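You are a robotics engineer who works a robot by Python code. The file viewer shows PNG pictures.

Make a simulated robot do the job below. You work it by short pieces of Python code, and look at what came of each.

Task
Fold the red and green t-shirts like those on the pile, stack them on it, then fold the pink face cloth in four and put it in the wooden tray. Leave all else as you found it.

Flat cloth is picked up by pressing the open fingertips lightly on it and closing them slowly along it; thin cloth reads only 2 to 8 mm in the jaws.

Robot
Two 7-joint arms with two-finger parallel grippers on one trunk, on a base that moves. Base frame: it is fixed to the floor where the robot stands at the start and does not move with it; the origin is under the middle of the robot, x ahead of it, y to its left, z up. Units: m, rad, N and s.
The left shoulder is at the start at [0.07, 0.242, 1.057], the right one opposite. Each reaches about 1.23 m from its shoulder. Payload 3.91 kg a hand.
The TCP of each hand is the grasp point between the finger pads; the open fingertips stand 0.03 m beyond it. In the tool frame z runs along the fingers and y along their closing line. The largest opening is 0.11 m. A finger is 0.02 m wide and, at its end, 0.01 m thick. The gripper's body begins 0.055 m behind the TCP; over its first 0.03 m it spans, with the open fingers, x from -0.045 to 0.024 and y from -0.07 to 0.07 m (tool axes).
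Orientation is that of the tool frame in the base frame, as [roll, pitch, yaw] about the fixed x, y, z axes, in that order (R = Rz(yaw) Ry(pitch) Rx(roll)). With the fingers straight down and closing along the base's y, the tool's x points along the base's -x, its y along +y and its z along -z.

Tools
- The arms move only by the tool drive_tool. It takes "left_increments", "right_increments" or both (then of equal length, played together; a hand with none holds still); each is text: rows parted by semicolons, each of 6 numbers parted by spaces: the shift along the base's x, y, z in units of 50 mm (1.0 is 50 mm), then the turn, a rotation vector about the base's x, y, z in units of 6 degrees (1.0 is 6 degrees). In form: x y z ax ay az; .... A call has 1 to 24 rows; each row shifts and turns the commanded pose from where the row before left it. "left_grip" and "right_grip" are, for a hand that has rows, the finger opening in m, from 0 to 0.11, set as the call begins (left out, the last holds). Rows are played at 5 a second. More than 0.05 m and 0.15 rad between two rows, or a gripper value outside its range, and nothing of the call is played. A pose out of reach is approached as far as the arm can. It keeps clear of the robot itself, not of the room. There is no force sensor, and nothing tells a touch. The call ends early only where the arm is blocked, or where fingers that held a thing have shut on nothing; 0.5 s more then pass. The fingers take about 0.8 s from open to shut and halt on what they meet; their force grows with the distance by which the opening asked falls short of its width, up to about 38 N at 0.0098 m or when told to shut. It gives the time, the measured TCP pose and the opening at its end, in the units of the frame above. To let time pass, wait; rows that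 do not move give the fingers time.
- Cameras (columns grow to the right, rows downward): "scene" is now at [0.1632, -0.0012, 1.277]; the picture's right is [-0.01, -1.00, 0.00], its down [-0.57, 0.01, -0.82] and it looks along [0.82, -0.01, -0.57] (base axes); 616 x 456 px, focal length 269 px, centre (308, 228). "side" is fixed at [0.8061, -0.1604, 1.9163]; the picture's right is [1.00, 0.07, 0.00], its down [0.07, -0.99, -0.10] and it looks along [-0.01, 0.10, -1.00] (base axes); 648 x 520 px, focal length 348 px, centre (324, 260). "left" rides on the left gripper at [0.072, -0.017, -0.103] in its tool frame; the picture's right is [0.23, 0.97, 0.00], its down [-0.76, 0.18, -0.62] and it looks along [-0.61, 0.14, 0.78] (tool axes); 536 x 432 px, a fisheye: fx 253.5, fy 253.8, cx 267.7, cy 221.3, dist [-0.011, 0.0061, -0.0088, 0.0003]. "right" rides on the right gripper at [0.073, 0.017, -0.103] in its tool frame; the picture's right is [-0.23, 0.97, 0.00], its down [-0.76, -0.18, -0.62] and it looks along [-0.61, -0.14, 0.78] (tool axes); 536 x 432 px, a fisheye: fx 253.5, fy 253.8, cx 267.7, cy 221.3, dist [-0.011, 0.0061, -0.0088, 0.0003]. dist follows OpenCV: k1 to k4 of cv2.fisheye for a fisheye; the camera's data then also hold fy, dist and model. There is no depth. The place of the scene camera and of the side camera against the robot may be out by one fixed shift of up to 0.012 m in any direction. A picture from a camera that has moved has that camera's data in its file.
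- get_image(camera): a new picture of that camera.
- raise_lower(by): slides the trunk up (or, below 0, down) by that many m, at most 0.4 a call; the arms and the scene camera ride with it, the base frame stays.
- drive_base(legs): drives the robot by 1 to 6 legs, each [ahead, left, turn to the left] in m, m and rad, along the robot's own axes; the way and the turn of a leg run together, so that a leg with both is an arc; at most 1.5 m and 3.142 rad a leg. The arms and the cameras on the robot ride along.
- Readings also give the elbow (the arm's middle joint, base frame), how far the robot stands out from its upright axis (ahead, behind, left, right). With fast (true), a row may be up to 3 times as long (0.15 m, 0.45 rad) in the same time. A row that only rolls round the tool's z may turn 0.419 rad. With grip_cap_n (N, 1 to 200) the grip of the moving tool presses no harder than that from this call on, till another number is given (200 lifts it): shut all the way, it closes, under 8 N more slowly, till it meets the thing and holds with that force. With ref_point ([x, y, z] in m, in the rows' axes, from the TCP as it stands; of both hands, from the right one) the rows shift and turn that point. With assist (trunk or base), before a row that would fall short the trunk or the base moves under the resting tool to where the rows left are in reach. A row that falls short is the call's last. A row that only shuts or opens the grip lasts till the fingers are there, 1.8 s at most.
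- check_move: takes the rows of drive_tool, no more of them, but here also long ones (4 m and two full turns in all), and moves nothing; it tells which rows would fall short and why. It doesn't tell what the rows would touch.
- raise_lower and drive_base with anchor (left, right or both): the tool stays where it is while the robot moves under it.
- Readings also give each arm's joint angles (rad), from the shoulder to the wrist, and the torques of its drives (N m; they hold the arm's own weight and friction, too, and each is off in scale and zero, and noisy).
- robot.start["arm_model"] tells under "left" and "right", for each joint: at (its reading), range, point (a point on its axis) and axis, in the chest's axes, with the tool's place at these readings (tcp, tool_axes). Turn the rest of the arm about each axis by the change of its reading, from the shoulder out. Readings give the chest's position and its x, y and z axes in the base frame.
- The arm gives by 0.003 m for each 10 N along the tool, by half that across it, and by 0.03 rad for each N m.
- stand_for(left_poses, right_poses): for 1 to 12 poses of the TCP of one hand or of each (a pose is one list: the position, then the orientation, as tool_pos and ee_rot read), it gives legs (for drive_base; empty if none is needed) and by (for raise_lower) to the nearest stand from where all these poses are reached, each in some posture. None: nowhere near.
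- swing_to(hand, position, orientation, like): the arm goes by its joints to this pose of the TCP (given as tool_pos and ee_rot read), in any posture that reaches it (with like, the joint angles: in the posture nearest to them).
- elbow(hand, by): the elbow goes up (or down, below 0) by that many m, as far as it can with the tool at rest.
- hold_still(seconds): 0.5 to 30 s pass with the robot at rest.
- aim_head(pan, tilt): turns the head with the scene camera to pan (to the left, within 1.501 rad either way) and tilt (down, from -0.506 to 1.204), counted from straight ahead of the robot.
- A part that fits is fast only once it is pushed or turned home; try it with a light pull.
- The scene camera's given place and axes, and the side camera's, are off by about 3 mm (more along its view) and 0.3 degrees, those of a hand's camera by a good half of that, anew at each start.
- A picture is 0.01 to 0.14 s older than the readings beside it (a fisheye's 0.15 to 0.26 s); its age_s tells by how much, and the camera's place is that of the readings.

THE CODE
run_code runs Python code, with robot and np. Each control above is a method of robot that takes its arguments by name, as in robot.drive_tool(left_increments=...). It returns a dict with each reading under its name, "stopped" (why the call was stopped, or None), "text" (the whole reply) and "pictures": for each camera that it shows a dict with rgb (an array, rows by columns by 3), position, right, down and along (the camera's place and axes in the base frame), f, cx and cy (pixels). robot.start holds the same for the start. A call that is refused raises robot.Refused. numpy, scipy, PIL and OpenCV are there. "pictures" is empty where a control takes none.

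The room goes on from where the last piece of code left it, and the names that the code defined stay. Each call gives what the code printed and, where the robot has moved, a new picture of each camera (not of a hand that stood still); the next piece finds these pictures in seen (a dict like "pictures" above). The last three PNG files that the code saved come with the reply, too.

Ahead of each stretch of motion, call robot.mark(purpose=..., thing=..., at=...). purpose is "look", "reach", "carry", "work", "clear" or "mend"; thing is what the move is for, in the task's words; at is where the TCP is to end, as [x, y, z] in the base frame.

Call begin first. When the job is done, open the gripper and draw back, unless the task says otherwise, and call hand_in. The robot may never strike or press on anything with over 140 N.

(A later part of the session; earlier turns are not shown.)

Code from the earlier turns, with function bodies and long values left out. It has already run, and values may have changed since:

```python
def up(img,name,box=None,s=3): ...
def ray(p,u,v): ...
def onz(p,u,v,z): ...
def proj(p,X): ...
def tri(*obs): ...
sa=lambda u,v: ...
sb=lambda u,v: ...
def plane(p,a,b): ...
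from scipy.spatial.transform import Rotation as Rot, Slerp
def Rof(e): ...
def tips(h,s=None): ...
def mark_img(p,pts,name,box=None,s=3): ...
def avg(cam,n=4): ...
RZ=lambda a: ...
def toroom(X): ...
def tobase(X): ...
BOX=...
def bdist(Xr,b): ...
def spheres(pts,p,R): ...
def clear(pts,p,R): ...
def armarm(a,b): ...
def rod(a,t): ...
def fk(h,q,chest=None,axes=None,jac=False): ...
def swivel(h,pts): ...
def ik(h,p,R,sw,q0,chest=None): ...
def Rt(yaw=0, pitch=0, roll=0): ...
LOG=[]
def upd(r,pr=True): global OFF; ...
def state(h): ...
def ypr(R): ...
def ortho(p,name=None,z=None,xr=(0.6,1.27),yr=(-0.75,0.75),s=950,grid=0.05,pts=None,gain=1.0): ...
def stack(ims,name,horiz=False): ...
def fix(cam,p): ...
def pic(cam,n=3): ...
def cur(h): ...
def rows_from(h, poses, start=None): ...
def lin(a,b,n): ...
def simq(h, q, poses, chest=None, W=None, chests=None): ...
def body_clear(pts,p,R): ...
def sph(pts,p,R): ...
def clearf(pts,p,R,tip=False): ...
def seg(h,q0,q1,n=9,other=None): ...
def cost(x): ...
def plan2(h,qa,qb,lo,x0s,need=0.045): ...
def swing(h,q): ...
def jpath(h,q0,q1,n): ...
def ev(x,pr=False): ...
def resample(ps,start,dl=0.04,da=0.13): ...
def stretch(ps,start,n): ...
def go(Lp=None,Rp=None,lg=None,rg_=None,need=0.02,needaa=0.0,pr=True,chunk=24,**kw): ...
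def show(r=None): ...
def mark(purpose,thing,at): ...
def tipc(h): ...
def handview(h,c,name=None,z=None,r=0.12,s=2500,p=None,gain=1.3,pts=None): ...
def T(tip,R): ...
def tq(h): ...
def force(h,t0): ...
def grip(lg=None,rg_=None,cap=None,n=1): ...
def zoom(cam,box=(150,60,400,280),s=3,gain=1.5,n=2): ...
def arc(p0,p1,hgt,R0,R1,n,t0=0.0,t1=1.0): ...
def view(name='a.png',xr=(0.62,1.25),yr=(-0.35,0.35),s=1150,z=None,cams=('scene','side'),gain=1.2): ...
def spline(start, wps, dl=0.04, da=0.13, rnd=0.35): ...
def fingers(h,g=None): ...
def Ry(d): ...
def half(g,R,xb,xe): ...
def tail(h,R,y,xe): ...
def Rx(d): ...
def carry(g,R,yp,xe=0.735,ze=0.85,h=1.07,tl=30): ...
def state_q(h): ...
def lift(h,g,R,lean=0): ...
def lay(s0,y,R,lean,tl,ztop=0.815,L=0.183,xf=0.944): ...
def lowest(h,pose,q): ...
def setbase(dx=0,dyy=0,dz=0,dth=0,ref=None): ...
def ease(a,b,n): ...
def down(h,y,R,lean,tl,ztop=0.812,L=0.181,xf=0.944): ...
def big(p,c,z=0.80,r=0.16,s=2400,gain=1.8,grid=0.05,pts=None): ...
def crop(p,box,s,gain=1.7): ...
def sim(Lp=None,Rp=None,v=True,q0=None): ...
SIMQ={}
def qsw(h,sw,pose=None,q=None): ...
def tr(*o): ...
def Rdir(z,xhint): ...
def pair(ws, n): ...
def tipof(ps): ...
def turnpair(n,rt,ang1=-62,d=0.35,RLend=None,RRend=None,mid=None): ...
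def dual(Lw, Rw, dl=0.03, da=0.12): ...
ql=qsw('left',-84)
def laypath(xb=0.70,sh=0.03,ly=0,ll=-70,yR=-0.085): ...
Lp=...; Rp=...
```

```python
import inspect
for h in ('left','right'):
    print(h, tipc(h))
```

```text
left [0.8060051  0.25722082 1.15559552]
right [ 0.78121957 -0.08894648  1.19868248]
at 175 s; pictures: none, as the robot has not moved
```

```python
from PIL import Image
a=pic('scene');b=pic('side')
print(type(a), a.keys() if hasattr(a,'keys') else None)
stack([zoom('scene',(0,0,616,456),1.5),zoom('side',(150,80,560,440),1.9)],'a.png',True)
Lp,Rp=dual(*laypath(0.69,0.03,15,-80))
sim(Lp,Rp)
sim(Lp,Rp,q0={'left':qsw('left',-84)})
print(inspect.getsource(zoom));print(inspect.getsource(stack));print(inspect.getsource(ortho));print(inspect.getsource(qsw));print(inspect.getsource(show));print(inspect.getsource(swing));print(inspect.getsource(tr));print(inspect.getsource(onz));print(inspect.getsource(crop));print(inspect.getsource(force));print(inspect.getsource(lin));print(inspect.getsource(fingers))
print(BOX)
```

```text
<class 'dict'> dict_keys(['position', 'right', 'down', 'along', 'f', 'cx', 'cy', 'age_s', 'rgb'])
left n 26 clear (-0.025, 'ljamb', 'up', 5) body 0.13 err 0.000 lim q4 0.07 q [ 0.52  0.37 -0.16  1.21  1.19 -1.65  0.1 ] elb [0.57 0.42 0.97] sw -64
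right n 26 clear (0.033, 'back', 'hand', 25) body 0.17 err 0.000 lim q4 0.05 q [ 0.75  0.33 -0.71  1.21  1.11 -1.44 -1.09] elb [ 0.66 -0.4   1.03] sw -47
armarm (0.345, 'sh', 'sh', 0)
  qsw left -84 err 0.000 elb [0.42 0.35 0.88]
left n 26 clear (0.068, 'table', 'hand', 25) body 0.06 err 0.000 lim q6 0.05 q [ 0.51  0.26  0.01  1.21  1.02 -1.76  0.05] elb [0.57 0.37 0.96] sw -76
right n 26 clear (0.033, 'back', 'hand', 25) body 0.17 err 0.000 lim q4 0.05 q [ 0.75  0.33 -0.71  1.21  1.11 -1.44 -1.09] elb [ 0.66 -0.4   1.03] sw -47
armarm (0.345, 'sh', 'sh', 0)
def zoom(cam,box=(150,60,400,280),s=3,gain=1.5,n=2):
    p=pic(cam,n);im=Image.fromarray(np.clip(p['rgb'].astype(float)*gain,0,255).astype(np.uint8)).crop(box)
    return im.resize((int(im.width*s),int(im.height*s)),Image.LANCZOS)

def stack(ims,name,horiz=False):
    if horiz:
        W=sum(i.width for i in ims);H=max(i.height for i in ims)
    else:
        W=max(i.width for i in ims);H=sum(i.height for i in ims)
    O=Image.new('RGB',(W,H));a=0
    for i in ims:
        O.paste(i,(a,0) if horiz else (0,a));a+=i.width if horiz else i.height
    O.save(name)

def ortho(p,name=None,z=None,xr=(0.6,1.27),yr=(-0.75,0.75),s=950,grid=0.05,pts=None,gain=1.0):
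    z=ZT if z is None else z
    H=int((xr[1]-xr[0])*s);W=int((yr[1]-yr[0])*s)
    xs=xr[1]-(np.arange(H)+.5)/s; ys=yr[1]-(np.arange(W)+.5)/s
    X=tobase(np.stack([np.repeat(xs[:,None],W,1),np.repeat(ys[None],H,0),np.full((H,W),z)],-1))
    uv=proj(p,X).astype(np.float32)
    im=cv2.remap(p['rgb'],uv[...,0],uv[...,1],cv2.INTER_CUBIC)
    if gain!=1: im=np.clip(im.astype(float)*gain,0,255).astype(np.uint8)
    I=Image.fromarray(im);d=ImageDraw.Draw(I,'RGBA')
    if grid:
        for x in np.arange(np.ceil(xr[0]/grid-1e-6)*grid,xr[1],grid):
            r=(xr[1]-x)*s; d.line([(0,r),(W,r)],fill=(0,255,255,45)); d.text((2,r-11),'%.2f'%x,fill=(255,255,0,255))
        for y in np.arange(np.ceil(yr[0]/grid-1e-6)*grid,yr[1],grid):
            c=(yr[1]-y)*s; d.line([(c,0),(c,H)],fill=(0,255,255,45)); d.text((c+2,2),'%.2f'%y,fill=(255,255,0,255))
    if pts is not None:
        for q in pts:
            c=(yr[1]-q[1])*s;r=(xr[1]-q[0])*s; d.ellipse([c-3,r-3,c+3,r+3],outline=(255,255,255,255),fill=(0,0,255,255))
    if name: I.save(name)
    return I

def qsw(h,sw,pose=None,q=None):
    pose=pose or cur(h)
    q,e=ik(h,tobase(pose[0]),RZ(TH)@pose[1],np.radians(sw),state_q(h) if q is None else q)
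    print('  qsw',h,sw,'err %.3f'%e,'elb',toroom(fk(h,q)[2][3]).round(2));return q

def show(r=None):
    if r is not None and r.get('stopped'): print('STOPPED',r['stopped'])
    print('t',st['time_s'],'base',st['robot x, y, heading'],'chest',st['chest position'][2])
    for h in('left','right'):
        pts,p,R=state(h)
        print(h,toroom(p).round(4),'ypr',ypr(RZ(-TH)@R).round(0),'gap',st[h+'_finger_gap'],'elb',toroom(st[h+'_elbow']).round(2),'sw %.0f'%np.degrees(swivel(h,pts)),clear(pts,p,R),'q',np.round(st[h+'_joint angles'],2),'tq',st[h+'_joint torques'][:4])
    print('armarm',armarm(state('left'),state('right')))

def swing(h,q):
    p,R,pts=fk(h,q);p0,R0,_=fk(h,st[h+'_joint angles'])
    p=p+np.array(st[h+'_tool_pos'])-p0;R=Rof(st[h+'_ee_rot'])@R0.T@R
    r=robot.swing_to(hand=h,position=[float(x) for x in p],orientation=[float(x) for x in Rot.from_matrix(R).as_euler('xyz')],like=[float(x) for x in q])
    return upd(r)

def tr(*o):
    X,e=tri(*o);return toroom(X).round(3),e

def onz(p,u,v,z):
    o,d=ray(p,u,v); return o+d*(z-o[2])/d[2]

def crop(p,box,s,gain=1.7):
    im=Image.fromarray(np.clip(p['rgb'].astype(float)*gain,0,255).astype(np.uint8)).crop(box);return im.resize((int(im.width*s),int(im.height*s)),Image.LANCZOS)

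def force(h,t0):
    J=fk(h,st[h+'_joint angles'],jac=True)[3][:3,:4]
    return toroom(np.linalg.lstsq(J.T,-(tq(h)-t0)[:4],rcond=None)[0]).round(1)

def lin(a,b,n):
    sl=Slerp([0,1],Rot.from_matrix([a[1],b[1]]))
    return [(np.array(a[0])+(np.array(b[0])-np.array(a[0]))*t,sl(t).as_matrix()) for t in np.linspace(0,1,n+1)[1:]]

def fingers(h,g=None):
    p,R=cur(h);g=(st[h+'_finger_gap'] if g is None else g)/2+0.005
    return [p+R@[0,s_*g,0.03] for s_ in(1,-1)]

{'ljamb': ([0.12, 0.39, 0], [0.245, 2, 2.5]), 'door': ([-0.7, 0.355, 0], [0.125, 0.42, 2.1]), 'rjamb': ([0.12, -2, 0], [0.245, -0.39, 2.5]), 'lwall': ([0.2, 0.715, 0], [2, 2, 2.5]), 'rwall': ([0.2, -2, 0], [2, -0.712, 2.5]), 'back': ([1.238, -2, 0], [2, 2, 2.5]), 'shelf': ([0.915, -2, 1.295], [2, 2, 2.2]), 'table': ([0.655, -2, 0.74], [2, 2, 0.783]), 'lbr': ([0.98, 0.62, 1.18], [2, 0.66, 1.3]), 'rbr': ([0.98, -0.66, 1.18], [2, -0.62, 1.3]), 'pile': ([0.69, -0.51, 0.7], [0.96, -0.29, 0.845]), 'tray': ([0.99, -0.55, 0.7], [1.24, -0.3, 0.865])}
at 175 s; pictures: a.png
```

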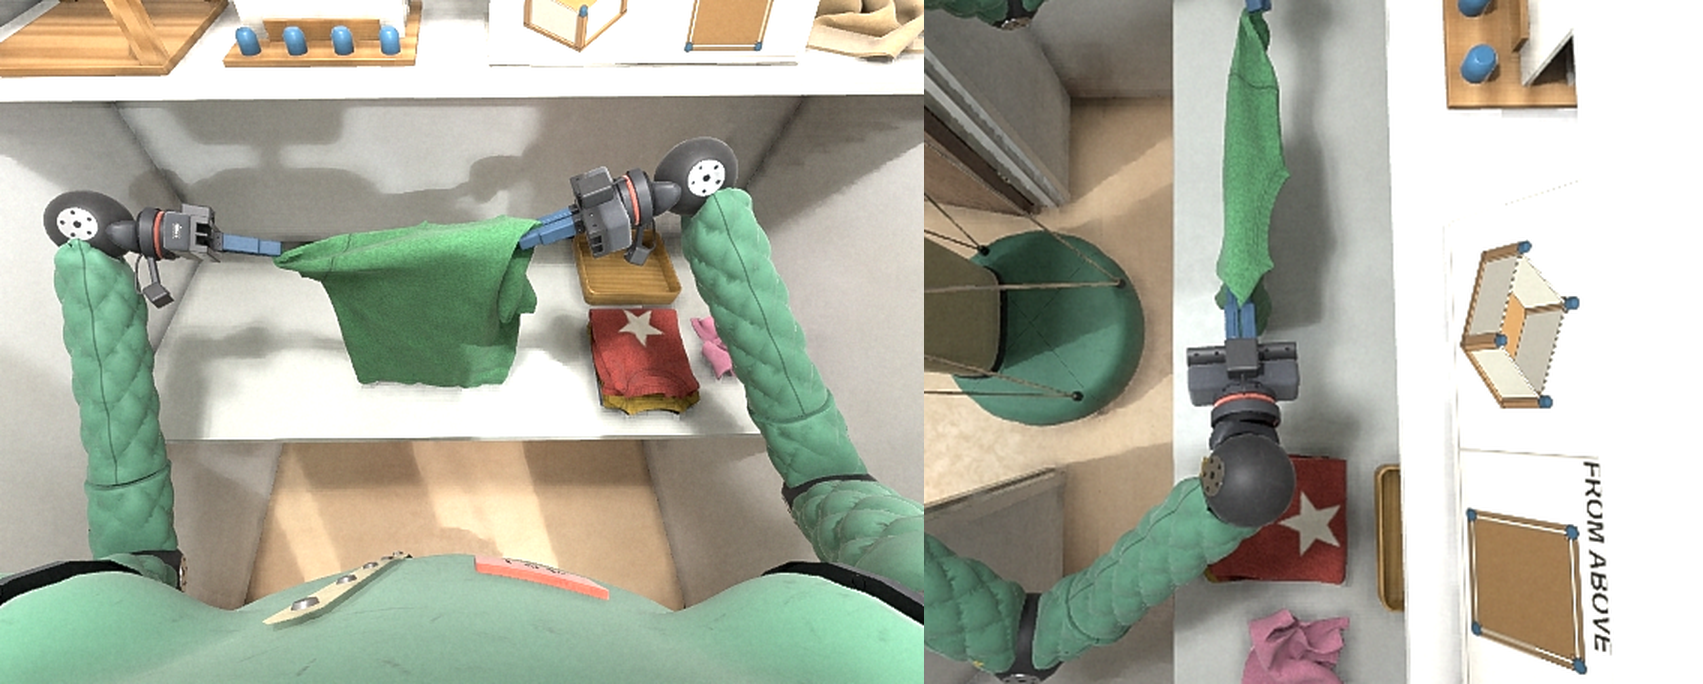

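```python
mark('work','green t-shirt',[1.08,0.277,0.84])
upd(robot.elbow(hand='left',by=-0.04))
Lp,Rp=dual(*laypath(0.69,0.03,15,-80))
print(sim(Lp,Rp))
```

```text
t 176.6 base [0.2217, 0.0103, 0.064] chest 1.392
left [0.8005 0.2851 1.1667] ypr [ -5.  36. -64.] gap 0.0044 elb [0.44 0.32 0.88] sw -88 (0.091, 'ljamb', 'sh') q [ 0.22  0.14  0.42  2.19  1.54 -1.97  0.12] tq [18.01, 16.43, -2.14, 12.31]
right [ 0.7827 -0.1166  1.2101] ypr [92. 67.  1.] gap 0.0024 elb [ 0.48 -0.54  0.98] sw -53 (0.052, 'rjamb', 'up') q [ 0.36  0.58 -0.26  2.26  1.7  -1.38 -0.62] tq [29.28, 12.21, 8.35, 7.87]
armarm (0.345, 'sh', 'sh')
left n 26 clear (0.068, 'table', 'hand', 25) body 0.04 err 0.000 lim q6 0.01 q [ 0.51  0.24  0.04  1.21  0.99 -1.78  0.04] elb [0.58 0.37 0.95] sw -78
right n 26 clear (0.033, 'back', 'hand', 25) body 0.17 err 0.000 lim q4 0.05 q [ 0.75  0.33 -0.72  1.2   1.11 -1.43 -1.09] elb [ 0.66 -0.4   1.03] sw -47
armarm (0.345, 'sh', 'sh', 0)
(0.033, 0.345)
at 177 s; pictures: scene, side
```

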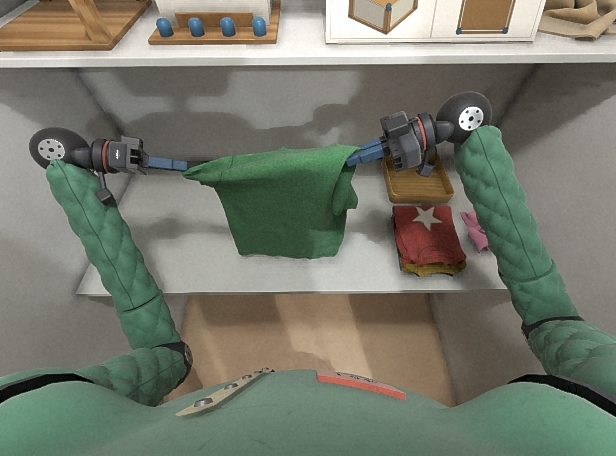

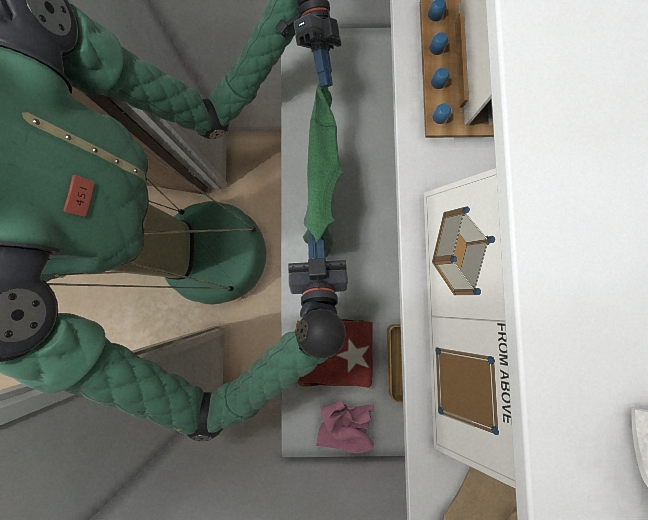

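```python
for args in [(0.69,0.03,15,-80),(0.70,0.03,10,-75),(0.695,0.03,20,-80),(0.69,0.02,10,-85),(0.69,0.03,0,-85)]:
    Lp,Rp=dual(*laypath(*args));print(args);sim(Lp,Rp)
    print([round(float(k[0][5]),2) for k in SIMQ['left']][:14]);print([round(body_clear(*k[1:4]),2) for k in SIMQ['left']][:14])
Lp,Rp=dual(*laypath(0.69,0.03,15,-80))
for i,(l,r) in enumerate(zip(Lp,Rp)): print(i,tipof(l).round(3),tipof(r).round(3))
```

```text
(0.69, 0.03, 15, -80)
left n 26 clear (0.068, 'table', 'hand', 25) body 0.04 err 0.000 lim q6 0.01 q [ 0.51  0.24  0.04  1.21  0.99 -1.78  0.04] elb [0.58 0.37 0.95] sw -78
right n 26 clear (0.033, 'back', 'hand', 25) body 0.17 err 0.000 lim q4 0.05 q [ 0.75  0.33 -0.72  1.2   1.11 -1.43 -1.09] elb [ 0.66 -0.4   1.03] sw -47
armarm (0.345, 'sh', 'sh', 0)
[-1.96, -1.94, -1.92, -1.92, -1.92, -1.93, -1.95, -1.96, -1.98, -1.99, -2.0, -2.0, -2.0, -2.0]
[np.float64(0.07), np.float64(0.06), np.float64(0.06), np.float64(0.05), np.float64(0.05), np.float64(0.04), np.float64(0.04), np.float64(0.04), np.float64(0.05), np.float64(0.05), np.float64(0.06), np.float64(0.07), np.float64(0.08), np.float64(0.08)]
(0.7, 0.03, 10, -75)
left n 25 clear (0.068, 'table', 'hand', 24) body 0.06 err 0.000 lim q6 0.01 q [ 0.53  0.25  0.02  1.18  1.   -1.76  0.03] elb [0.58 0.37 0.96] sw -77
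right n 25 clear (0.023, 'back', 'hand', 24) body 0.17 err 0.000 lim q4 0.06 q [ 0.77  0.32 -0.72  1.17  1.12 -1.43 -1.11] elb [ 0.67 -0.4   1.04] sw -47
armarm (0.345, 'sh', 'sh', 0)
[-1.98, -1.98, -1.98, -1.98, -1.98, -1.99, -1.99, -2.0, -2.0, -2.0, -2.0, -2.0, -1.99, -1.99]
[np.float64(0.08), np.float64(0.08), np.float64(0.08), np.float64(0.07), np.float64(0.06), np.float64(0.06), np.float64(0.06), np.float64(0.06), np.float64(0.07), np.float64(0.07), np.float64(0.08), np.float64(0.08), np.float64(0.09), np.float64(0.09)]
(0.695, 0.03, 20, -80)
left n 25 clear (0.068, 'table', 'hand', 24) body 0.03 err 0.000 lim q6 0.01 q [ 0.52  0.24  0.04  1.2   0.98 -1.78  0.03] elb [0.58 0.36 0.96] sw -78
right n 25 clear (0.028, 'back', 'hand', 24) body 0.17 err 0.000 lim q4 0.05 q [ 0.76  0.32 -0.72  1.19  1.11 -1.43 -1.1 ] elb [ 0.67 -0.4   1.04] sw -47
armarm (0.345, 'sh', 'sh', 0)
[-1.94, -1.91, -1.89, -1.89, -1.89, -1.9, -1.92, -1.94, -1.96, -1.97, -1.99, -2.0, -2.0, -2.0]
[np.float64(0.07), np.float64(0.06), np.float64(0.05), np.float64(0.04), np.float64(0.04), np.float64(0.03), np.float64(0.03), np.float64(0.04), np.float64(0.04), np.float64(0.05), np.float64(0.06), np.float64(0.07), np.float64(0.08), np.float64(0.08)]
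(0.69, 0.02, 10, -85)
left n 25 clear (0.068, 'table', 'hand', 24) body 0.04 err 0.000 lim q6 0.01 q [ 0.51  0.25  0.03  1.21  1.   -1.77  0.04] elb [0.58 0.37 0.95] sw -77
right n 25 clear (0.033, 'back', 'hand', 24) body 0.17 err 0.000 lim q4 0.04 q [ 0.75  0.33 -0.72  1.2   1.11 -1.43 -1.09] elb [ 0.66 -0.4   1.03] sw -47
armarm (0.345, 'sh', 'sh', 0)
[-1.96, -1.94, -1.92, -1.92, -1.93, -1.95, -1.97, -1.99, -1.99, -2.0, -2.0, -2.0, -2.0, -1.99]
[np.float64(0.07), np.float64(0.06), np.float64(0.05), np.float64(0.05), np.float64(0.04), np.float64(0.03), np.float64(0.04), np.float64(0.04), np.float64(0.05), np.float64(0.06), np.float64(0.07), np.float64(0.08), np.float64(0.08), np.float64(0.09)]
(0.69, 0.03, 0, -85)
left n 26 clear (0.068, 'table', 'hand', 25) body 0.05 err 0.000 lim q6 0.01 q [ 0.51  0.26  0.01  1.21  1.02 -1.76  0.05] elb [0.57 0.37 0.96] sw -76
right n 26 clear (0.033, 'back', 'hand', 25) body 0.17 err 0.000 lim q4 0.05 q [ 0.75  0.33 -0.72  1.2   1.11 -1.43 -1.09] elb [ 0.66 -0.4   1.03] sw -47
armarm (0.345, 'sh', 'sh', 0)
[-1.99, -1.99, -1.98, -1.97, -1.97, -1.99, -2.0, -2.0, -2.0, -2.0, -2.0, -2.0, -1.99, -1.98]
[np.float64(0.07), np.float64(0.07), np.float64(0.06), np.float64(0.06), np.float64(0.05), np.float64(0.05), np.float64(0.05), np.float64(0.06), np.float64(0.07), np.float64(0.07), np.float64(0.08), np.float64(0.08), np.float64(0.09), np.float64(0.09)]
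Traceback (most recent call last):
  File "code96", line 5, in <module>
    for i,(l,r) in enumerate(zip(Lp,Rp)): print(i,tipof(l).round(3),tipof(r).round(3))
                                                  ~~~~~^^^
  File "code87", line 7, in tipof
    def tipof(ps): return np.array([p+R@[0,0,0.03] for p,R in ps])
                                                       ^^^
ValueError: too many values to unpack (expected 2)
at 177 s; pictures: none, as the robot has not moved
```

```python
def laypath2(xb=0.69,sh=0.02,ly=12,ll=-78,ly2=15,ll2=-68,ly3=8,yR=-0.085):
    RLh=RZ(np.radians(ly))@Rx(ll)@Rt(-30,0)
    W=[([0.76,yR-0.01,1.27],90,Rx(65)@Rt(90,0),RLh),
       ([xb-0.01,yR-sh,1.27],90,RZ(0.1)@Rx(62)@Rt(90,0),RLh),
       ([xb+0.005,yR-sh,1.225],88,RZ(0.1)@Rx(62)@Rt(90,0),RZ(np.radians(4))@RLh),
       ([xb+0.17,yR-sh*0.6,1.07],70,Rx(62)@Rt(90,0),RZ(np.radians(ly2))@Rx(ll2)@Rt(-20,0)),
       ([xb+0.33,yR,0.915],40,Rx(42)@Rt(90,0),RZ(np.radians(ly3))@Rx(-52)@Rt(-5,0)),
       ([xb+0.435,yR,0.85],12,Rx(28)@Rt(90,0),Rt(0,0,-45))]
    Lw=[];Rw=[]
    for p,a,RR_,RL_ in W:
        p=np.array(p);a=np.radians(a);l=p+[-0.047*np.cos(a),0.362,-0.047*np.sin(a)]
        Lw.append(T(l,RL_));Rw.append(T(p,RR_))
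    return Lw,Rw
for args in [(0.69,0.02,12,-78,15,-68,8),(0.69,0.015,14,-76,18,-68,8),(0.69,0.01,14,-76,15,-68,5)]:
    Lp,Rp=dual(*laypath2(*args));print(args);sim(Lp,Rp)
    print([round(float(k[0][5]),2) for k in SIMQ['left']][:20]);print([round(float(body_clear(*k[1:4])),2) for k in SIMQ['left']][:14])
print(np.c_[tipof(Lp),tipof(Rp)].round(3))
```

```text
(0.69, 0.02, 12, -78, 15, -68, 8)
left n 25 clear (0.068, 'table', 'hand', 24) body 0.04 err 0.000 lim q6 0.04 q [ 0.51  0.22  0.08  1.21  0.95 -1.8   0.02] elb [0.58 0.35 0.95] sw -80
right n 25 clear (0.033, 'back', 'hand', 24) body 0.17 err 0.000 lim q4 0.04 q [ 0.75  0.33 -0.72  1.2   1.11 -1.43 -1.09] elb [ 0.66 -0.4   1.03] sw -47
armarm (0.345, 'sh', 'sh', 0)
[-1.97, -1.96, -1.95, -1.95, -1.95, -1.95, -1.95, -1.95, -1.94, -1.94, -1.93, -1.92, -1.91, -1.91, -1.9, -1.89, -1.88, -1.87, -1.86, -1.85]
[0.07, 0.07, 0.07, 0.06, 0.06, 0.05, 0.04, 0.04, 0.04, 0.04, 0.04, 0.05, 0.05, 0.06]
(0.69, 0.015, 14, -76, 18, -68, 8)
left n 25 clear (0.068, 'table', 'hand', 24) body 0.04 err 0.000 lim q6 0.04 q [ 0.51  0.21  0.08  1.21  0.95 -1.8   0.02] elb [0.58 0.35 0.95] sw -81
right n 25 clear (0.033, 'back', 'hand', 24) body 0.17 err 0.000 lim q4 0.04 q [ 0.75  0.33 -0.72  1.2   1.12 -1.43 -1.09] elb [ 0.66 -0.4   1.03] sw -47
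armarm (0.345, 'sh', 'sh', 0)
[-1.97, -1.96, -1.95, -1.95, -1.96, -1.95, -1.95, -1.94, -1.93, -1.92, -1.91, -1.9, -1.89, -1.89, -1.88, -1.87, -1.87, -1.86, -1.86, -1.85]
[0.07, 0.07, 0.07, 0.07, 0.06, 0.05, 0.04, 0.04, 0.04, 0.04, 0.04, 0.05, 0.05, 0.05]
(0.69, 0.01, 14, -76, 15, -68, 5)
left n 25 clear (0.068, 'table', 'hand', 24) body 0.05 err 0.000 lim q6 0.04 q [ 0.51  0.22  0.08  1.21  0.95 -1.8   0.02] elb [0.58 0.35 0.95] sw -80
right n 25 clear (0.033, 'back', 'hand', 24) body 0.17 err 0.000 lim q4 0.04 q [ 0.75  0.33 -0.72  1.2   1.12 -1.43 -1.09] elb [ 0.66 -0.4   1.03] sw -47
armarm (0.345, 'sh', 'sh', 0)
[-1.97, -1.96, -1.95, -1.95, -1.96, -1.96, -1.95, -1.95, -1.95, -1.94, -1.93, -1.93, -1.92, -1.91, -1.91, -1.9, -1.89, -1.89, -1.88, -1.87]
[0.07, 0.07, 0.07, 0.07, 0.06, 0.05, 0.05, 0.05, 0.05, 0.05, 0.05, 0.05, 0.05, 0.06]
[[ 0.789  0.261  1.181  0.773 -0.091  1.225]
 [ 0.769  0.264  1.204  0.763 -0.093  1.25 ]
 [ 0.744  0.267  1.22   0.743 -0.095  1.266]
 [ 0.715  0.267  1.223  0.715 -0.095  1.27 ]
 [ 0.687  0.267  1.214  0.688 -0.095  1.261]
 [ 0.694  0.267  1.187  0.695 -0.095  1.234]
 [ 0.711  0.267  1.164  0.714 -0.094  1.211]
 [ 0.73   0.268  1.143  0.735 -0.094  1.189]
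 [ 0.749  0.268  1.122  0.756 -0.093  1.167]
 [ 0.769  0.269  1.101  0.778 -0.093  1.147]
 [ 0.79   0.27   1.081  0.8   -0.092  1.126]
 [ 0.809  0.27   1.061  0.822 -0.092  1.105]
 [ 0.829  0.271  1.041  0.844 -0.091  1.084]
 [ 0.849  0.271  1.021  0.866 -0.09   1.063]
 [ 0.869  0.272  1.001  0.888 -0.09   1.042]
 [ 0.888  0.273  0.981  0.911 -0.089  1.021]
 [ 0.908  0.273  0.962  0.933 -0.088  0.999]
 [ 0.927  0.274  0.942  0.955 -0.087  0.978]
 [ 0.947  0.275  0.924  0.977 -0.086  0.957]
 [ 0.967  0.276  0.906  1.    -0.086  0.937]
 [ 0.988  0.276  0.889  1.024 -0.085  0.917]
 [ 1.01   0.277  0.875  1.048 -0.085  0.899]
 [ 1.032  0.277  0.862  1.073 -0.085  0.882]
 [ 1.056  0.277  0.851  1.099 -0.085  0.866]
 [ 1.079  0.277  0.84   1.125 -0.085  0.85 ]]
at 177 s; pictures: none, as the robot has not moved
```

```python
LpA,RpA=Lp,Rp
go(LpA[:13],RpA[:13])
sim(LpA[13:],RpA[13:])
stack([zoom('scene',(120,60,480,320),2.4),zoom('side',(220,40,460,300),2.4)],'a.png',True)
```

```text
NOTE {'stopped in row 7 (left hand)': 'the arm was blocked; the commanded pose is now the measured one'} stopped in row 7 (left hand): the arm was blocked; the commanded pose is now the measured one ['left', 'right']
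t 178.6 base [0.2216, 0.0102, 0.064] chest 1.3913
left [0.6849 0.2949 1.2234] ypr [  6.  30. -73.] gap 0.0044 elb [0.32 0.42 0.88] sw -73 (0.006, 'ljamb', 'up') q [-0.    0.32  0.5   2.43  1.8  -1.68  0.42] tq [4.1, 26.99, 2.81, 10.17]
right [ 0.6929 -0.1202  1.2741] ypr [96. 62. -1.] gap 0.0024 elb [ 0.5  -0.57  1.01] sw -51 (0.049, 'rjamb', 'up') q [ 0.41  0.65 -0.22  2.47  1.74 -1.42 -0.42] tq [27.39, 12.67, 7.62, 4.16]
armarm (0.345, 'sh', 'sh')
Traceback (most recent call last):
  File "code98", line 2, in <module>
    go(LpA[:13],RpA[:13])
    ~~^^^^^^^^^^^^^^^^^^^
  File "code30", line 41, in go
    if r.get('stopped') or bad: show();raise Exception('ended short')
                                       ^^^^^^^^^^^^^^^^^^^^^^^^^^^^^^
Exception: ended short
at 179 s; pictures: scene, right, left, side
```

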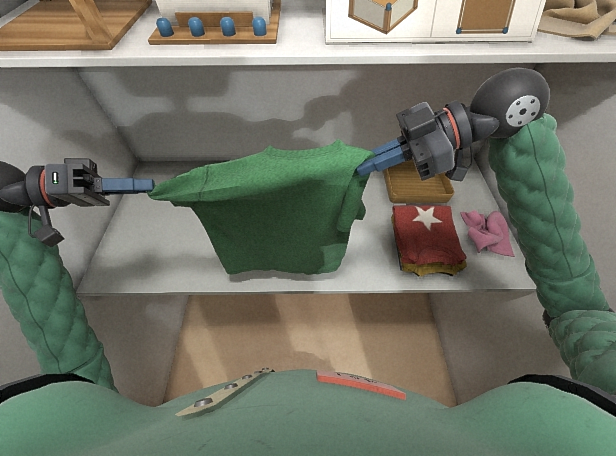

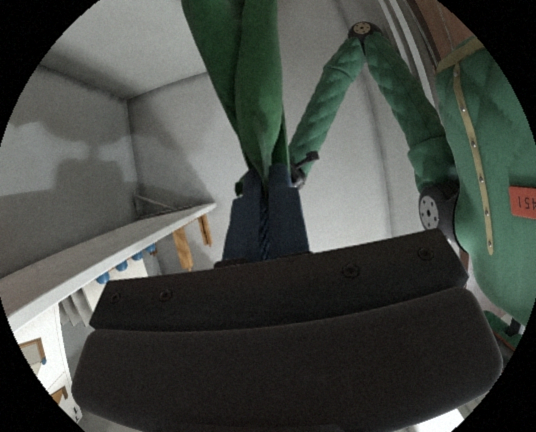

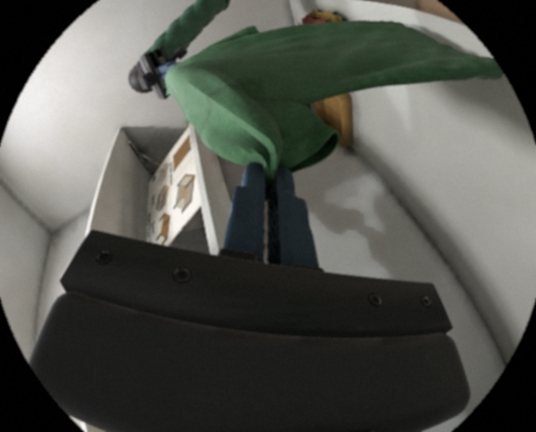

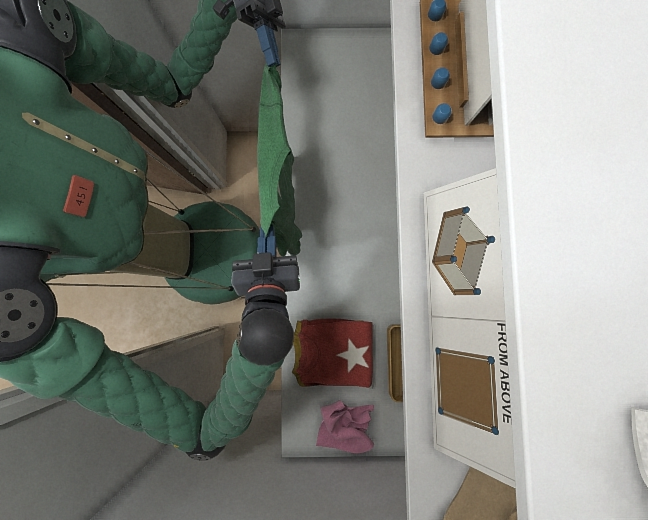

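```python
print(LOG[-1].get('text','')[:1500] if 'text' in LOG[-1] else LOG[-1])
pts,p,R=state('left');print(toroom(pts).round(3))
print(tipc('left'),tipc('right'))
stack([zoom('side',(60,0,300,200),4,gain=1.6)],'a.png',True)
```

```text
{'stopped': 'stopped in row 7 (left hand): the arm was blocked; the commanded pose is now the measured one', 'time_s': 178.6, 'left_tool_pos': [0.6639, 0.3396, 1.2234], 'left_ee_rot': [-1.862, 0.517, -2.962], 'left_finger_gap': 0.0044, 'left_joint angles': [-0.005, 0.325, 0.504, 2.433, 1.803, -1.681, 0.419], 'left_joint torques': [4.1, 26.99, 2.81, 10.17, 0.44, 0.56, -0.55], 'left_elbow': [0.289, 0.445, 0.885], 'right_tool_pos': [0.6993, -0.074, 1.2741], 'right_ee_rot': [-3.128, 1.087, -1.401], 'right_finger_gap': 0.0024, 'right_joint angles': [0.41, 0.651, -0.225, 2.473, 1.737, -1.421, -0.415], 'right_joint torques': [27.39, 12.67, 7.62, 4.16, 0.1, 1.04, 0.5], 'right_elbow': [0.532, -0.537, 1.007], 'trunk travel left (down, up)': [-0.837, 0.103], 'robot x, y, heading': [0.2216, 0.0102, 0.064], 'stands out': [0.55, 0.27, 0.54, 0.66], 'chest position': [0.2271, 0.007, 1.3913], 'chest axes': [[0.9978, 0.0662, -0.0061], [-0.0662, 0.9978, 0.0005], [0.0061, -0.0001, 1.0]], 'head pan, tilt': [-0.002, 0.979], 'right hand out of reach, approached as far as the arm can': 'row 1', "left joints allow a turn about the tool's z of": [3.491, -3.316], "right joints allow a turn about the tool's z of": [3.491, -2.618], 'stopped in row 7 (left hand)': 'the arm was blocked; the commanded pose is now the measured one'}
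[[0.285 0.148 1.393]
 [0.285 0.234 1.393]
 [0.285 0.286 1.239]
 [0.318 0.424 0.886]
 [0.444 0.454 0.992]
 [0.637 0.473 1.27 ]
 [0.651 0.421 1.257]]
[0.69242508 0.26678251 1.21591253] [ 0.69052108 -0.09372795  1.26014699]
at 181 s; pictures: a.png
```

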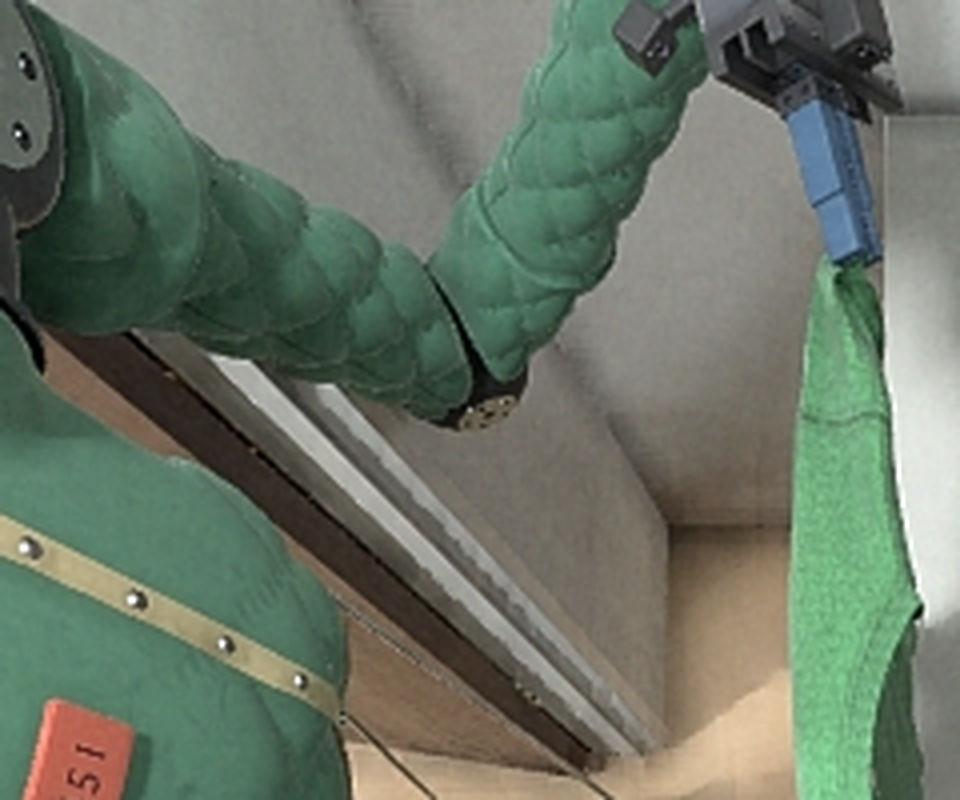

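```python
def laypath3(xb=0.69,ly=-5,ll=-76,ly2=0,ll2=-68,ly3=0,yR=-0.085,dx1=0.012):
    W=[([xb+dx1,yR-0.008,1.228],88,RZ(0.1)@Rx(62)@Rt(90,0),RZ(np.radians(ly))@Rx(ll)@Rt(-30,0)),
       ([xb+0.17,yR-0.005,1.07],70,Rx(62)@Rt(90,0),RZ(np.radians(ly2))@Rx(ll2)@Rt(-20,0)),
       ([xb+0.33,yR,0.915],40,Rx(42)@Rt(90,0),RZ(np.radians(ly3))@Rx(-52)@Rt(-5,0)),
       ([xb+0.435,yR,0.85],12,Rx(28)@Rt(90,0),Rt(0,0,-45))]
    Lw=[];Rw=[]
    for p,a,RR_,RL_ in W:
        p=np.array(p);a=np.radians(a);l=p+[-0.047*np.cos(a),0.362,-0.047*np.sin(a)]
        Lw.append(T(l,RL_));Rw.append(T(p,RR_))
    return Lw,Rw
def rowclear(h):
    out=[]
    for k in SIMQ[h]:
        D=clearf(*k[1:4]);out.append(round(float(D.min()),3))
    return out
for args in [(0.69,-5,-76,0,-68,0),(0.69,-8,-80,0,-68,0),(0.69,0,-80,5,-68,0)]:
    Lp,Rp=dual(*laypath3(*args));print(args);sim(Lp,Rp)
    print([round(float(k[0][5]),2) for k in SIMQ['left']]);print([round(float(body_clear(*k[1:4])),2) for k in SIMQ['left']]);print(rowclear('left'));print(rowclear('right'))
    print([toroom(k[1][3]).round(2).tolist() for k in SIMQ['left'][:8]])
```

```text
(0.69, -5, -76, 0, -68, 0)
left n 21 clear (0.011, 'ljamb', 'up', 0) body 0.15 err 0.000 lim q4 0.14 q [ 0.51  0.35 -0.14  1.21  1.17 -1.67  0.09] elb [0.57 0.42 0.97] sw -66
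right n 21 clear (0.033, 'back', 'hand', 20) body 0.17 err 0.000 lim q4 0.05 q [ 0.75  0.33 -0.72  1.21  1.12 -1.43 -1.09] elb [ 0.66 -0.4   1.03] sw -47
armarm (0.345, 'sh', 'sh', 0)
[-1.73, -1.79, -1.82, -1.84, -1.84, -1.84, -1.83, -1.82, -1.81, -1.8, -1.79, -1.78, -1.77, -1.76, -1.75, -1.74, -1.73, -1.72, -1.7, -1.69, -1.67]
[0.15, 0.15, 0.16, 0.16, 0.15, 0.15, 0.15, 0.15, 0.15, 0.15, 0.15, 0.15, 0.15, 0.16, 0.15, 0.15, 0.15, 0.15, 0.15, 0.15, 0.15]
[0.011, 0.017, 0.022, 0.025, 0.028, 0.031, 0.034, 0.038, 0.042, 0.047, 0.051, 0.056, 0.061, 0.065, 0.069, 0.074, 0.079, 0.082, 0.084, 0.076, 0.068]
[0.048, 0.047, 0.046, 0.045, 0.045, 0.046, 0.047, 0.049, 0.051, 0.054, 0.057, 0.06, 0.064, 0.068, 0.071, 0.073, 0.075, 0.075, 0.075, 0.059, 0.033]
[[0.33, 0.43, 0.89], [0.34, 0.44, 0.89], [0.34, 0.44, 0.89], [0.35, 0.44, 0.9], [0.35, 0.44, 0.9], [0.36, 0.44, 0.9], [0.36, 0.44, 0.9], [0.37, 0.44, 0.9]]
(0.69, -8, -80, 0, -68, 0)
left n 22 clear (0.011, 'ljamb', 'up', 0) body 0.15 err 0.000 lim q4 0.14 q [ 0.51  0.35 -0.13  1.21  1.17 -1.67  0.09] elb [0.57 0.42 0.97] sw -66
right n 22 clear (0.033, 'back', 'hand', 21) body 0.17 err 0.000 lim q4 0.05 q [ 0.75  0.33 -0.72  1.21  1.12 -1.43 -1.09] elb [ 0.66 -0.4   1.03] sw -47
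armarm (0.345, 'sh', 'sh', 0)
[-1.72, -1.77, -1.82, -1.85, -1.85, -1.85, -1.85, -1.84, -1.83, -1.82, -1.8, -1.79, -1.78, -1.77, -1.76, -1.75, -1.74, -1.73, -1.72, -1.7, -1.69, -1.67]
[0.15, 0.15, 0.15, 0.15, 0.15, 0.15, 0.15, 0.15, 0.15, 0.15, 0.15, 0.15, 0.15, 0.15, 0.15, 0.15, 0.15, 0.15, 0.15, 0.15, 0.15, 0.15]
[0.011, 0.017, 0.023, 0.027, 0.03, 0.032, 0.035, 0.037, 0.041, 0.045, 0.049, 0.053, 0.057, 0.062, 0.066, 0.07, 0.075, 0.079, 0.083, 0.083, 0.076, 0.068]
[0.048, 0.047, 0.046, 0.045, 0.045, 0.045, 0.046, 0.048, 0.05, 0.052, 0.055, 0.058, 0.061, 0.065, 0.069, 0.071, 0.074, 0.075, 0.075, 0.075, 0.058, 0.033]
[[0.33, 0.43, 0.89], [0.33, 0.43, 0.89], [0.34, 0.43, 0.89], [0.35, 0.43, 0.89], [0.35, 0.43, 0.89], [0.36, 0.43, 0.89], [0.36, 0.43, 0.89], [0.37, 0.43, 0.9]]
(0.69, 0, -80, 5, -68, 0)
left n 21 clear (0.009, 'ljamb', 'up', 0) body 0.14 err 0.000 lim q4 0.15 q [ 0.51  0.35 -0.13  1.21  1.16 -1.67  0.09] elb [0.57 0.42 0.97] sw -66
right n 21 clear (0.033, 'back', 'hand', 20) body 0.17 err 0.000 lim q4 0.06 q [ 0.75  0.33 -0.72  1.21  1.12 -1.43 -1.09] elb [ 0.66 -0.4   1.03] sw -47
armarm (0.345, 'sh', 'sh', 0)
[-1.72, -1.76, -1.78, -1.79, -1.79, -1.78, -1.78, -1.77, -1.77, -1.76, -1.76, -1.75, -1.75, -1.75, -1.74, -1.74, -1.73, -1.72, -1.71, -1.69, -1.67]
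[0.14, 0.14, 0.14, 0.14, 0.14, 0.14, 0.14, 0.15, 0.15, 0.15, 0.15, 0.15, 0.15, 0.15, 0.15, 0.15, 0.15, 0.15, 0.15, 0.15, 0.15]
[0.009, 0.013, 0.016, 0.019, 0.022, 0.025, 0.029, 0.034, 0.039, 0.044, 0.05, 0.054, 0.06, 0.065, 0.07, 0.075, 0.079, 0.083, 0.083, 0.076, 0.068]
[0.048, 0.046, 0.045, 0.045, 0.045, 0.046, 0.047, 0.049, 0.051, 0.054, 0.057, 0.061, 0.065, 0.069, 0.071, 0.074, 0.075, 0.075, 0.075, 0.058, 0.033]
[[0.32, 0.42, 0.89], [0.33, 0.42, 0.89], [0.33, 0.42, 0.89], [0.33, 0.42, 0.89], [0.34, 0.42, 0.89], [0.34, 0.42, 0.89], [0.35, 0.42, 0.89], [0.36, 0.43, 0.89]]
at 181 s; pictures: none, as the robot has not moved
```

```python
Lw,Rw=laypath3(0.69,-10,-80,-2,-68,0)
Lw=[T(tipc('left')+[0.006,0,-0.004],RZ(np.radians(-4))@Rx(-79)@Rt(-30,0))]+Lw
Rw=[T(tipc('right')+[0.006,0,-0.004],cur('right')[1])]+Rw
Lp,Rp=dual(Lw,Rw);sim(Lp,Rp);print(rowclear('left'));print([round(float(k[0][5]),2) for k in SIMQ['left']])
LpA,RpA=Lp,Rp
mark('work','green t-shirt',[1.08,0.277,0.86])
go(LpA[:11],RpA[:11],need=0.008)
sim(LpA[11:],RpA[11:])
stack([zoom('scene',(120,60,480,320),2.4),zoom('side',(220,40,460,300),2.4)],'a.png',True)
```

```text
left n 23 clear (0.015, 'ljamb', 'up', 0) body 0.15 err 0.000 lim q6 0.13 q [ 0.51  0.35 -0.13  1.21  1.17 -1.67  0.09] elb [0.57 0.42 0.97] sw -66
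right n 23 clear (0.033, 'back', 'hand', 22) body 0.17 err 0.000 lim q4 0.05 q [ 0.75  0.33 -0.72  1.21  1.12 -1.43 -1.09] elb [ 0.66 -0.4   1.03] sw -47
armarm (0.345, 'sh', 'sh', 0)
[0.015, 0.024, 0.03, 0.03, 0.031, 0.032, 0.034, 0.037, 0.039, 0.043, 0.047, 0.05, 0.054, 0.058, 0.063, 0.066, 0.071, 0.075, 0.079, 0.083, 0.083, 0.076, 0.068]
[-1.72, -1.77, -1.82, -1.86, -1.87, -1.88, -1.88, -1.87, -1.86, -1.85, -1.84, -1.83, -1.81, -1.8, -1.79, -1.77, -1.76, -1.75, -1.73, -1.72, -1.7, -1.69, -1.67]
t 183.5 base [0.2216, 0.0103, 0.064] chest 1.3921
left [0.8388 0.3011 1.0444] ypr [-10.  19. -67.] gap 0.0044 elb [0.37 0.51 0.94] sw -57 (0.026, 'ljamb', 'up') q [ 0.11  0.54  0.08  1.92  1.78 -1.66  0.08] tq [17.46, 32.45, 8.07, 12.8]
right [ 0.8543 -0.1141  1.0914] ypr [91. 60.  0.] gap 0.0024 elb [ 0.48 -0.53  0.97] sw -51 (0.055, 'rjamb', 'up') q [ 0.34  0.56 -0.36  2.07  1.54 -1.38 -0.8 ] tq [29.42, 11.3, 9.16, 10.6]
armarm (0.345, 'sh', 'sh')
left n 12 clear (0.031, 'ljamb', 'up', 0) body 0.18 err 0.000 lim q6 0.36 q [ 0.54  0.44 -0.29  1.21  1.31 -1.57  0.13] elb [0.57 0.46 0.99] sw -56
right n 12 clear (0.033, 'back', 'hand', 11) body 0.17 err 0.000 lim q4 0.49 q [ 0.75  0.33 -0.72  1.21  1.12 -1.43 -1.09] elb [ 0.66 -0.4   1.03] sw -47
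armarm (0.345, 'sh', 'sh', 0)
at 185 s; pictures: scene, right, left, side, a.png
```

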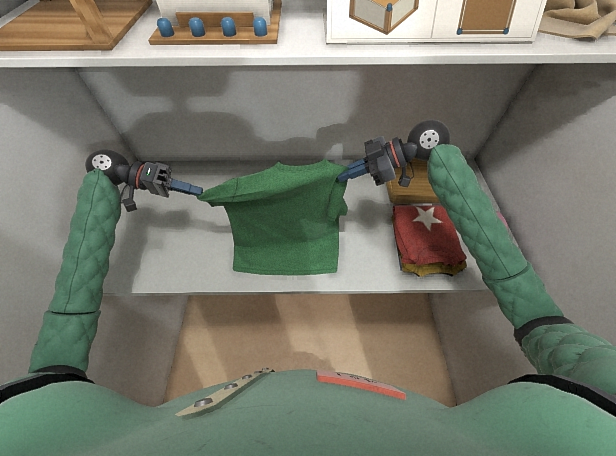

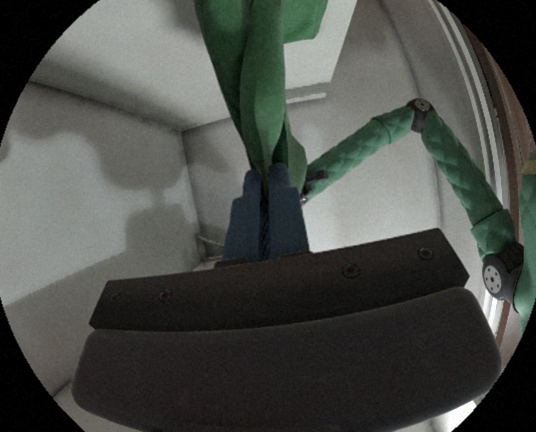

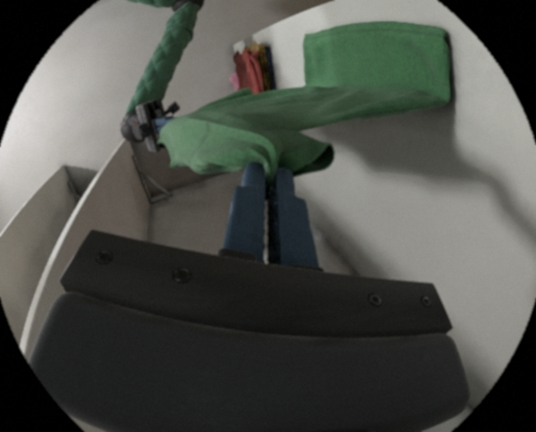

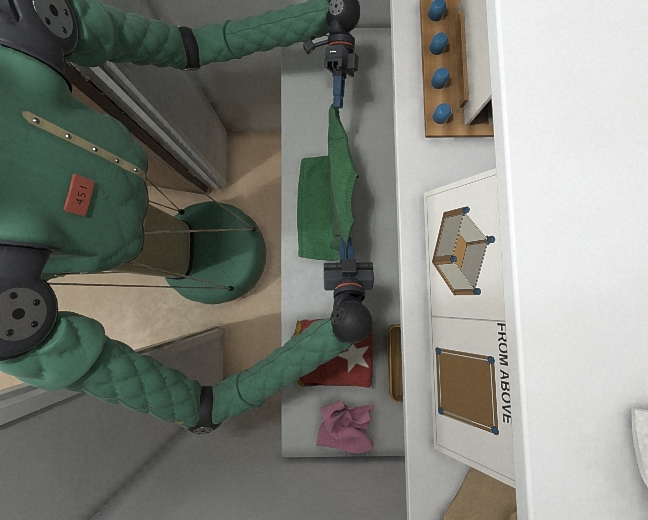

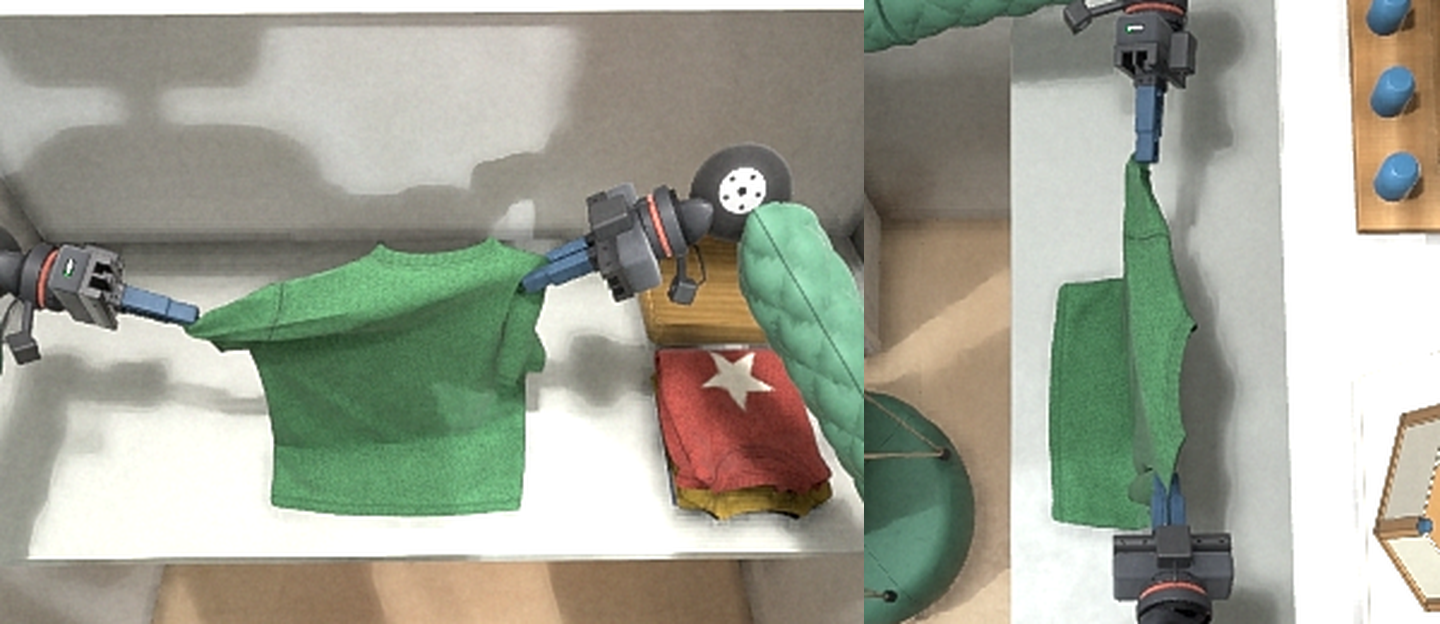

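```python
view('a.png',xr=(0.62,1.25),yr=(-0.25,0.38),s=1100)
for sw in(-57,-50,-42):
    sim(LpA[11:],RpA[11:],q0={'left':qsw('left',sw)},v=False);print(sw,rowclear('left'))
print(np.c_[tipof(LpA[11:]),tipof(RpA[11:])].round(3))
```

```text
qsw left -57 err 0.000 elb [0.37 0.51 0.94]
-57 [0.032, 0.037, 0.043, 0.047, 0.052, 0.058, 0.064, 0.069, 0.074, 0.079, 0.076, 0.068]
  qsw left -50 err 0.000 elb [0.37 0.56 0.96]
-50 [0.026, 0.031, 0.035, 0.041, 0.046, 0.052, 0.059, 0.064, 0.069, 0.075, 0.076, 0.068]
  qsw left -42 err 0.000 elb [0.37 0.6  1.  ]
-42 [0.02, 0.025, 0.031, 0.036, 0.042, 0.049, 0.055, 0.06, 0.066, 0.071, 0.076, 0.068]
[[ 0.855  0.272  1.015  0.873 -0.089  1.057]
 [ 0.874  0.273  0.996  0.895 -0.089  1.036]
 [ 0.893  0.273  0.977  0.916 -0.088  1.016]
 [ 0.912  0.274  0.958  0.937 -0.087  0.995]
 [ 0.931  0.275  0.939  0.959 -0.087  0.974]
 [ 0.95   0.275  0.921  0.981 -0.086  0.954]
 [ 0.97   0.276  0.904  1.003 -0.086  0.934]
 [ 0.99   0.277  0.888  1.026 -0.085  0.915]
 [ 1.011  0.277  0.874  1.05  -0.085  0.898]
 [ 1.033  0.277  0.862  1.075 -0.085  0.881]
 [ 1.056  0.277  0.851  1.1   -0.085  0.865]
 [ 1.079  0.277  0.84   1.125 -0.085  0.85 ]]
at 185 s; pictures: a.png
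```

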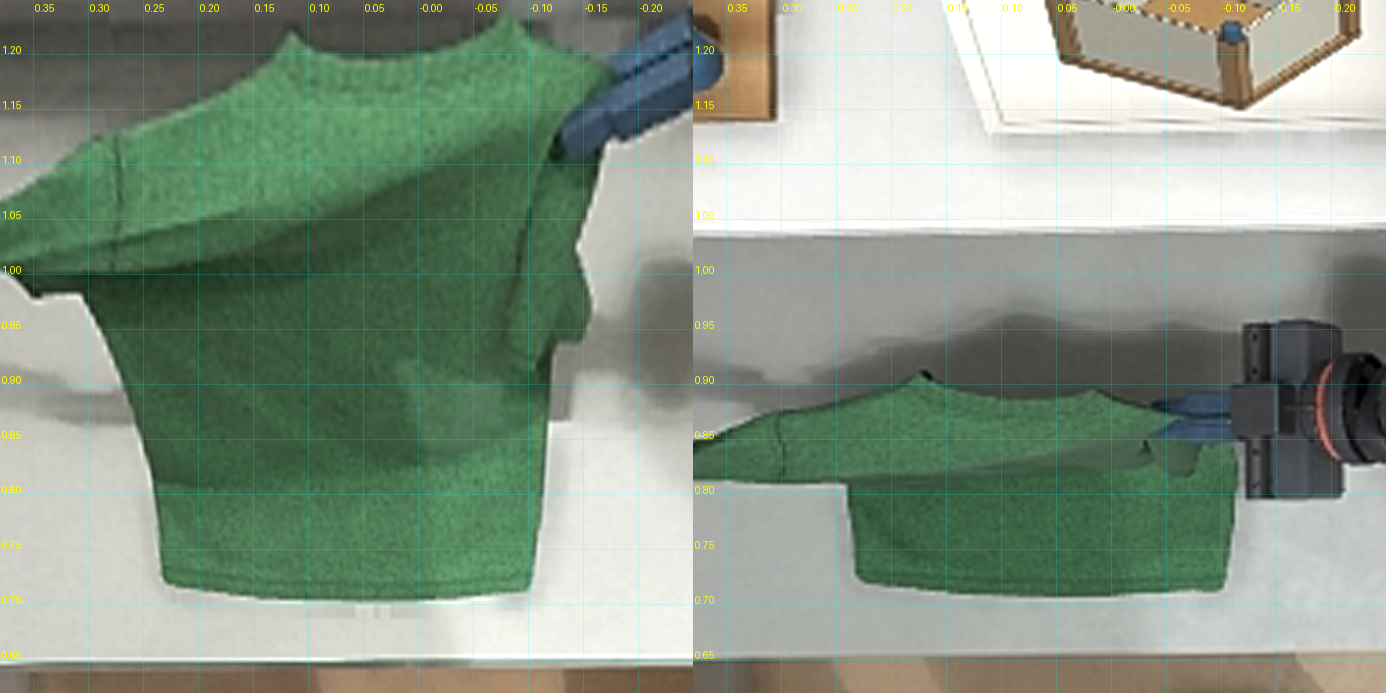

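```python
go(LpA[11:],RpA[11:],need=0.02)
stack([zoom('scene',(160,100,440,310),3),ortho(pic('scene'),xr=(0.62,1.27),yr=(-0.25,0.38),s=1000,gain=1.3)],'a.png',True)
```

```text
t 188.6 base [0.2217, 0.0103, 0.064] chest 1.3913
left [1.0805 0.2983 0.8612] ypr [  0.  -0. -45.] gap 0.0044 elb [0.57 0.46 0.99] sw -55 (0.068, 'table', 'hand') q [ 0.54  0.45 -0.3   1.23  1.31 -1.56  0.14] tq [31.23, 22.95, 7.87, 15.25]
right [ 1.1248 -0.1007  0.8771] ypr [90. 28. -0.] gap 0.0024 elb [ 0.66 -0.41  1.03] sw -46 (0.033, 'back', 'hand') q [ 0.75  0.34 -0.72  1.23  1.12 -1.43 -1.09] tq [48.82, 2.39, 9.91, 12.36]
armarm (0.345, 'sh', 'sh')
at 192 s; pictures: scene, right, left, side, a.png
```

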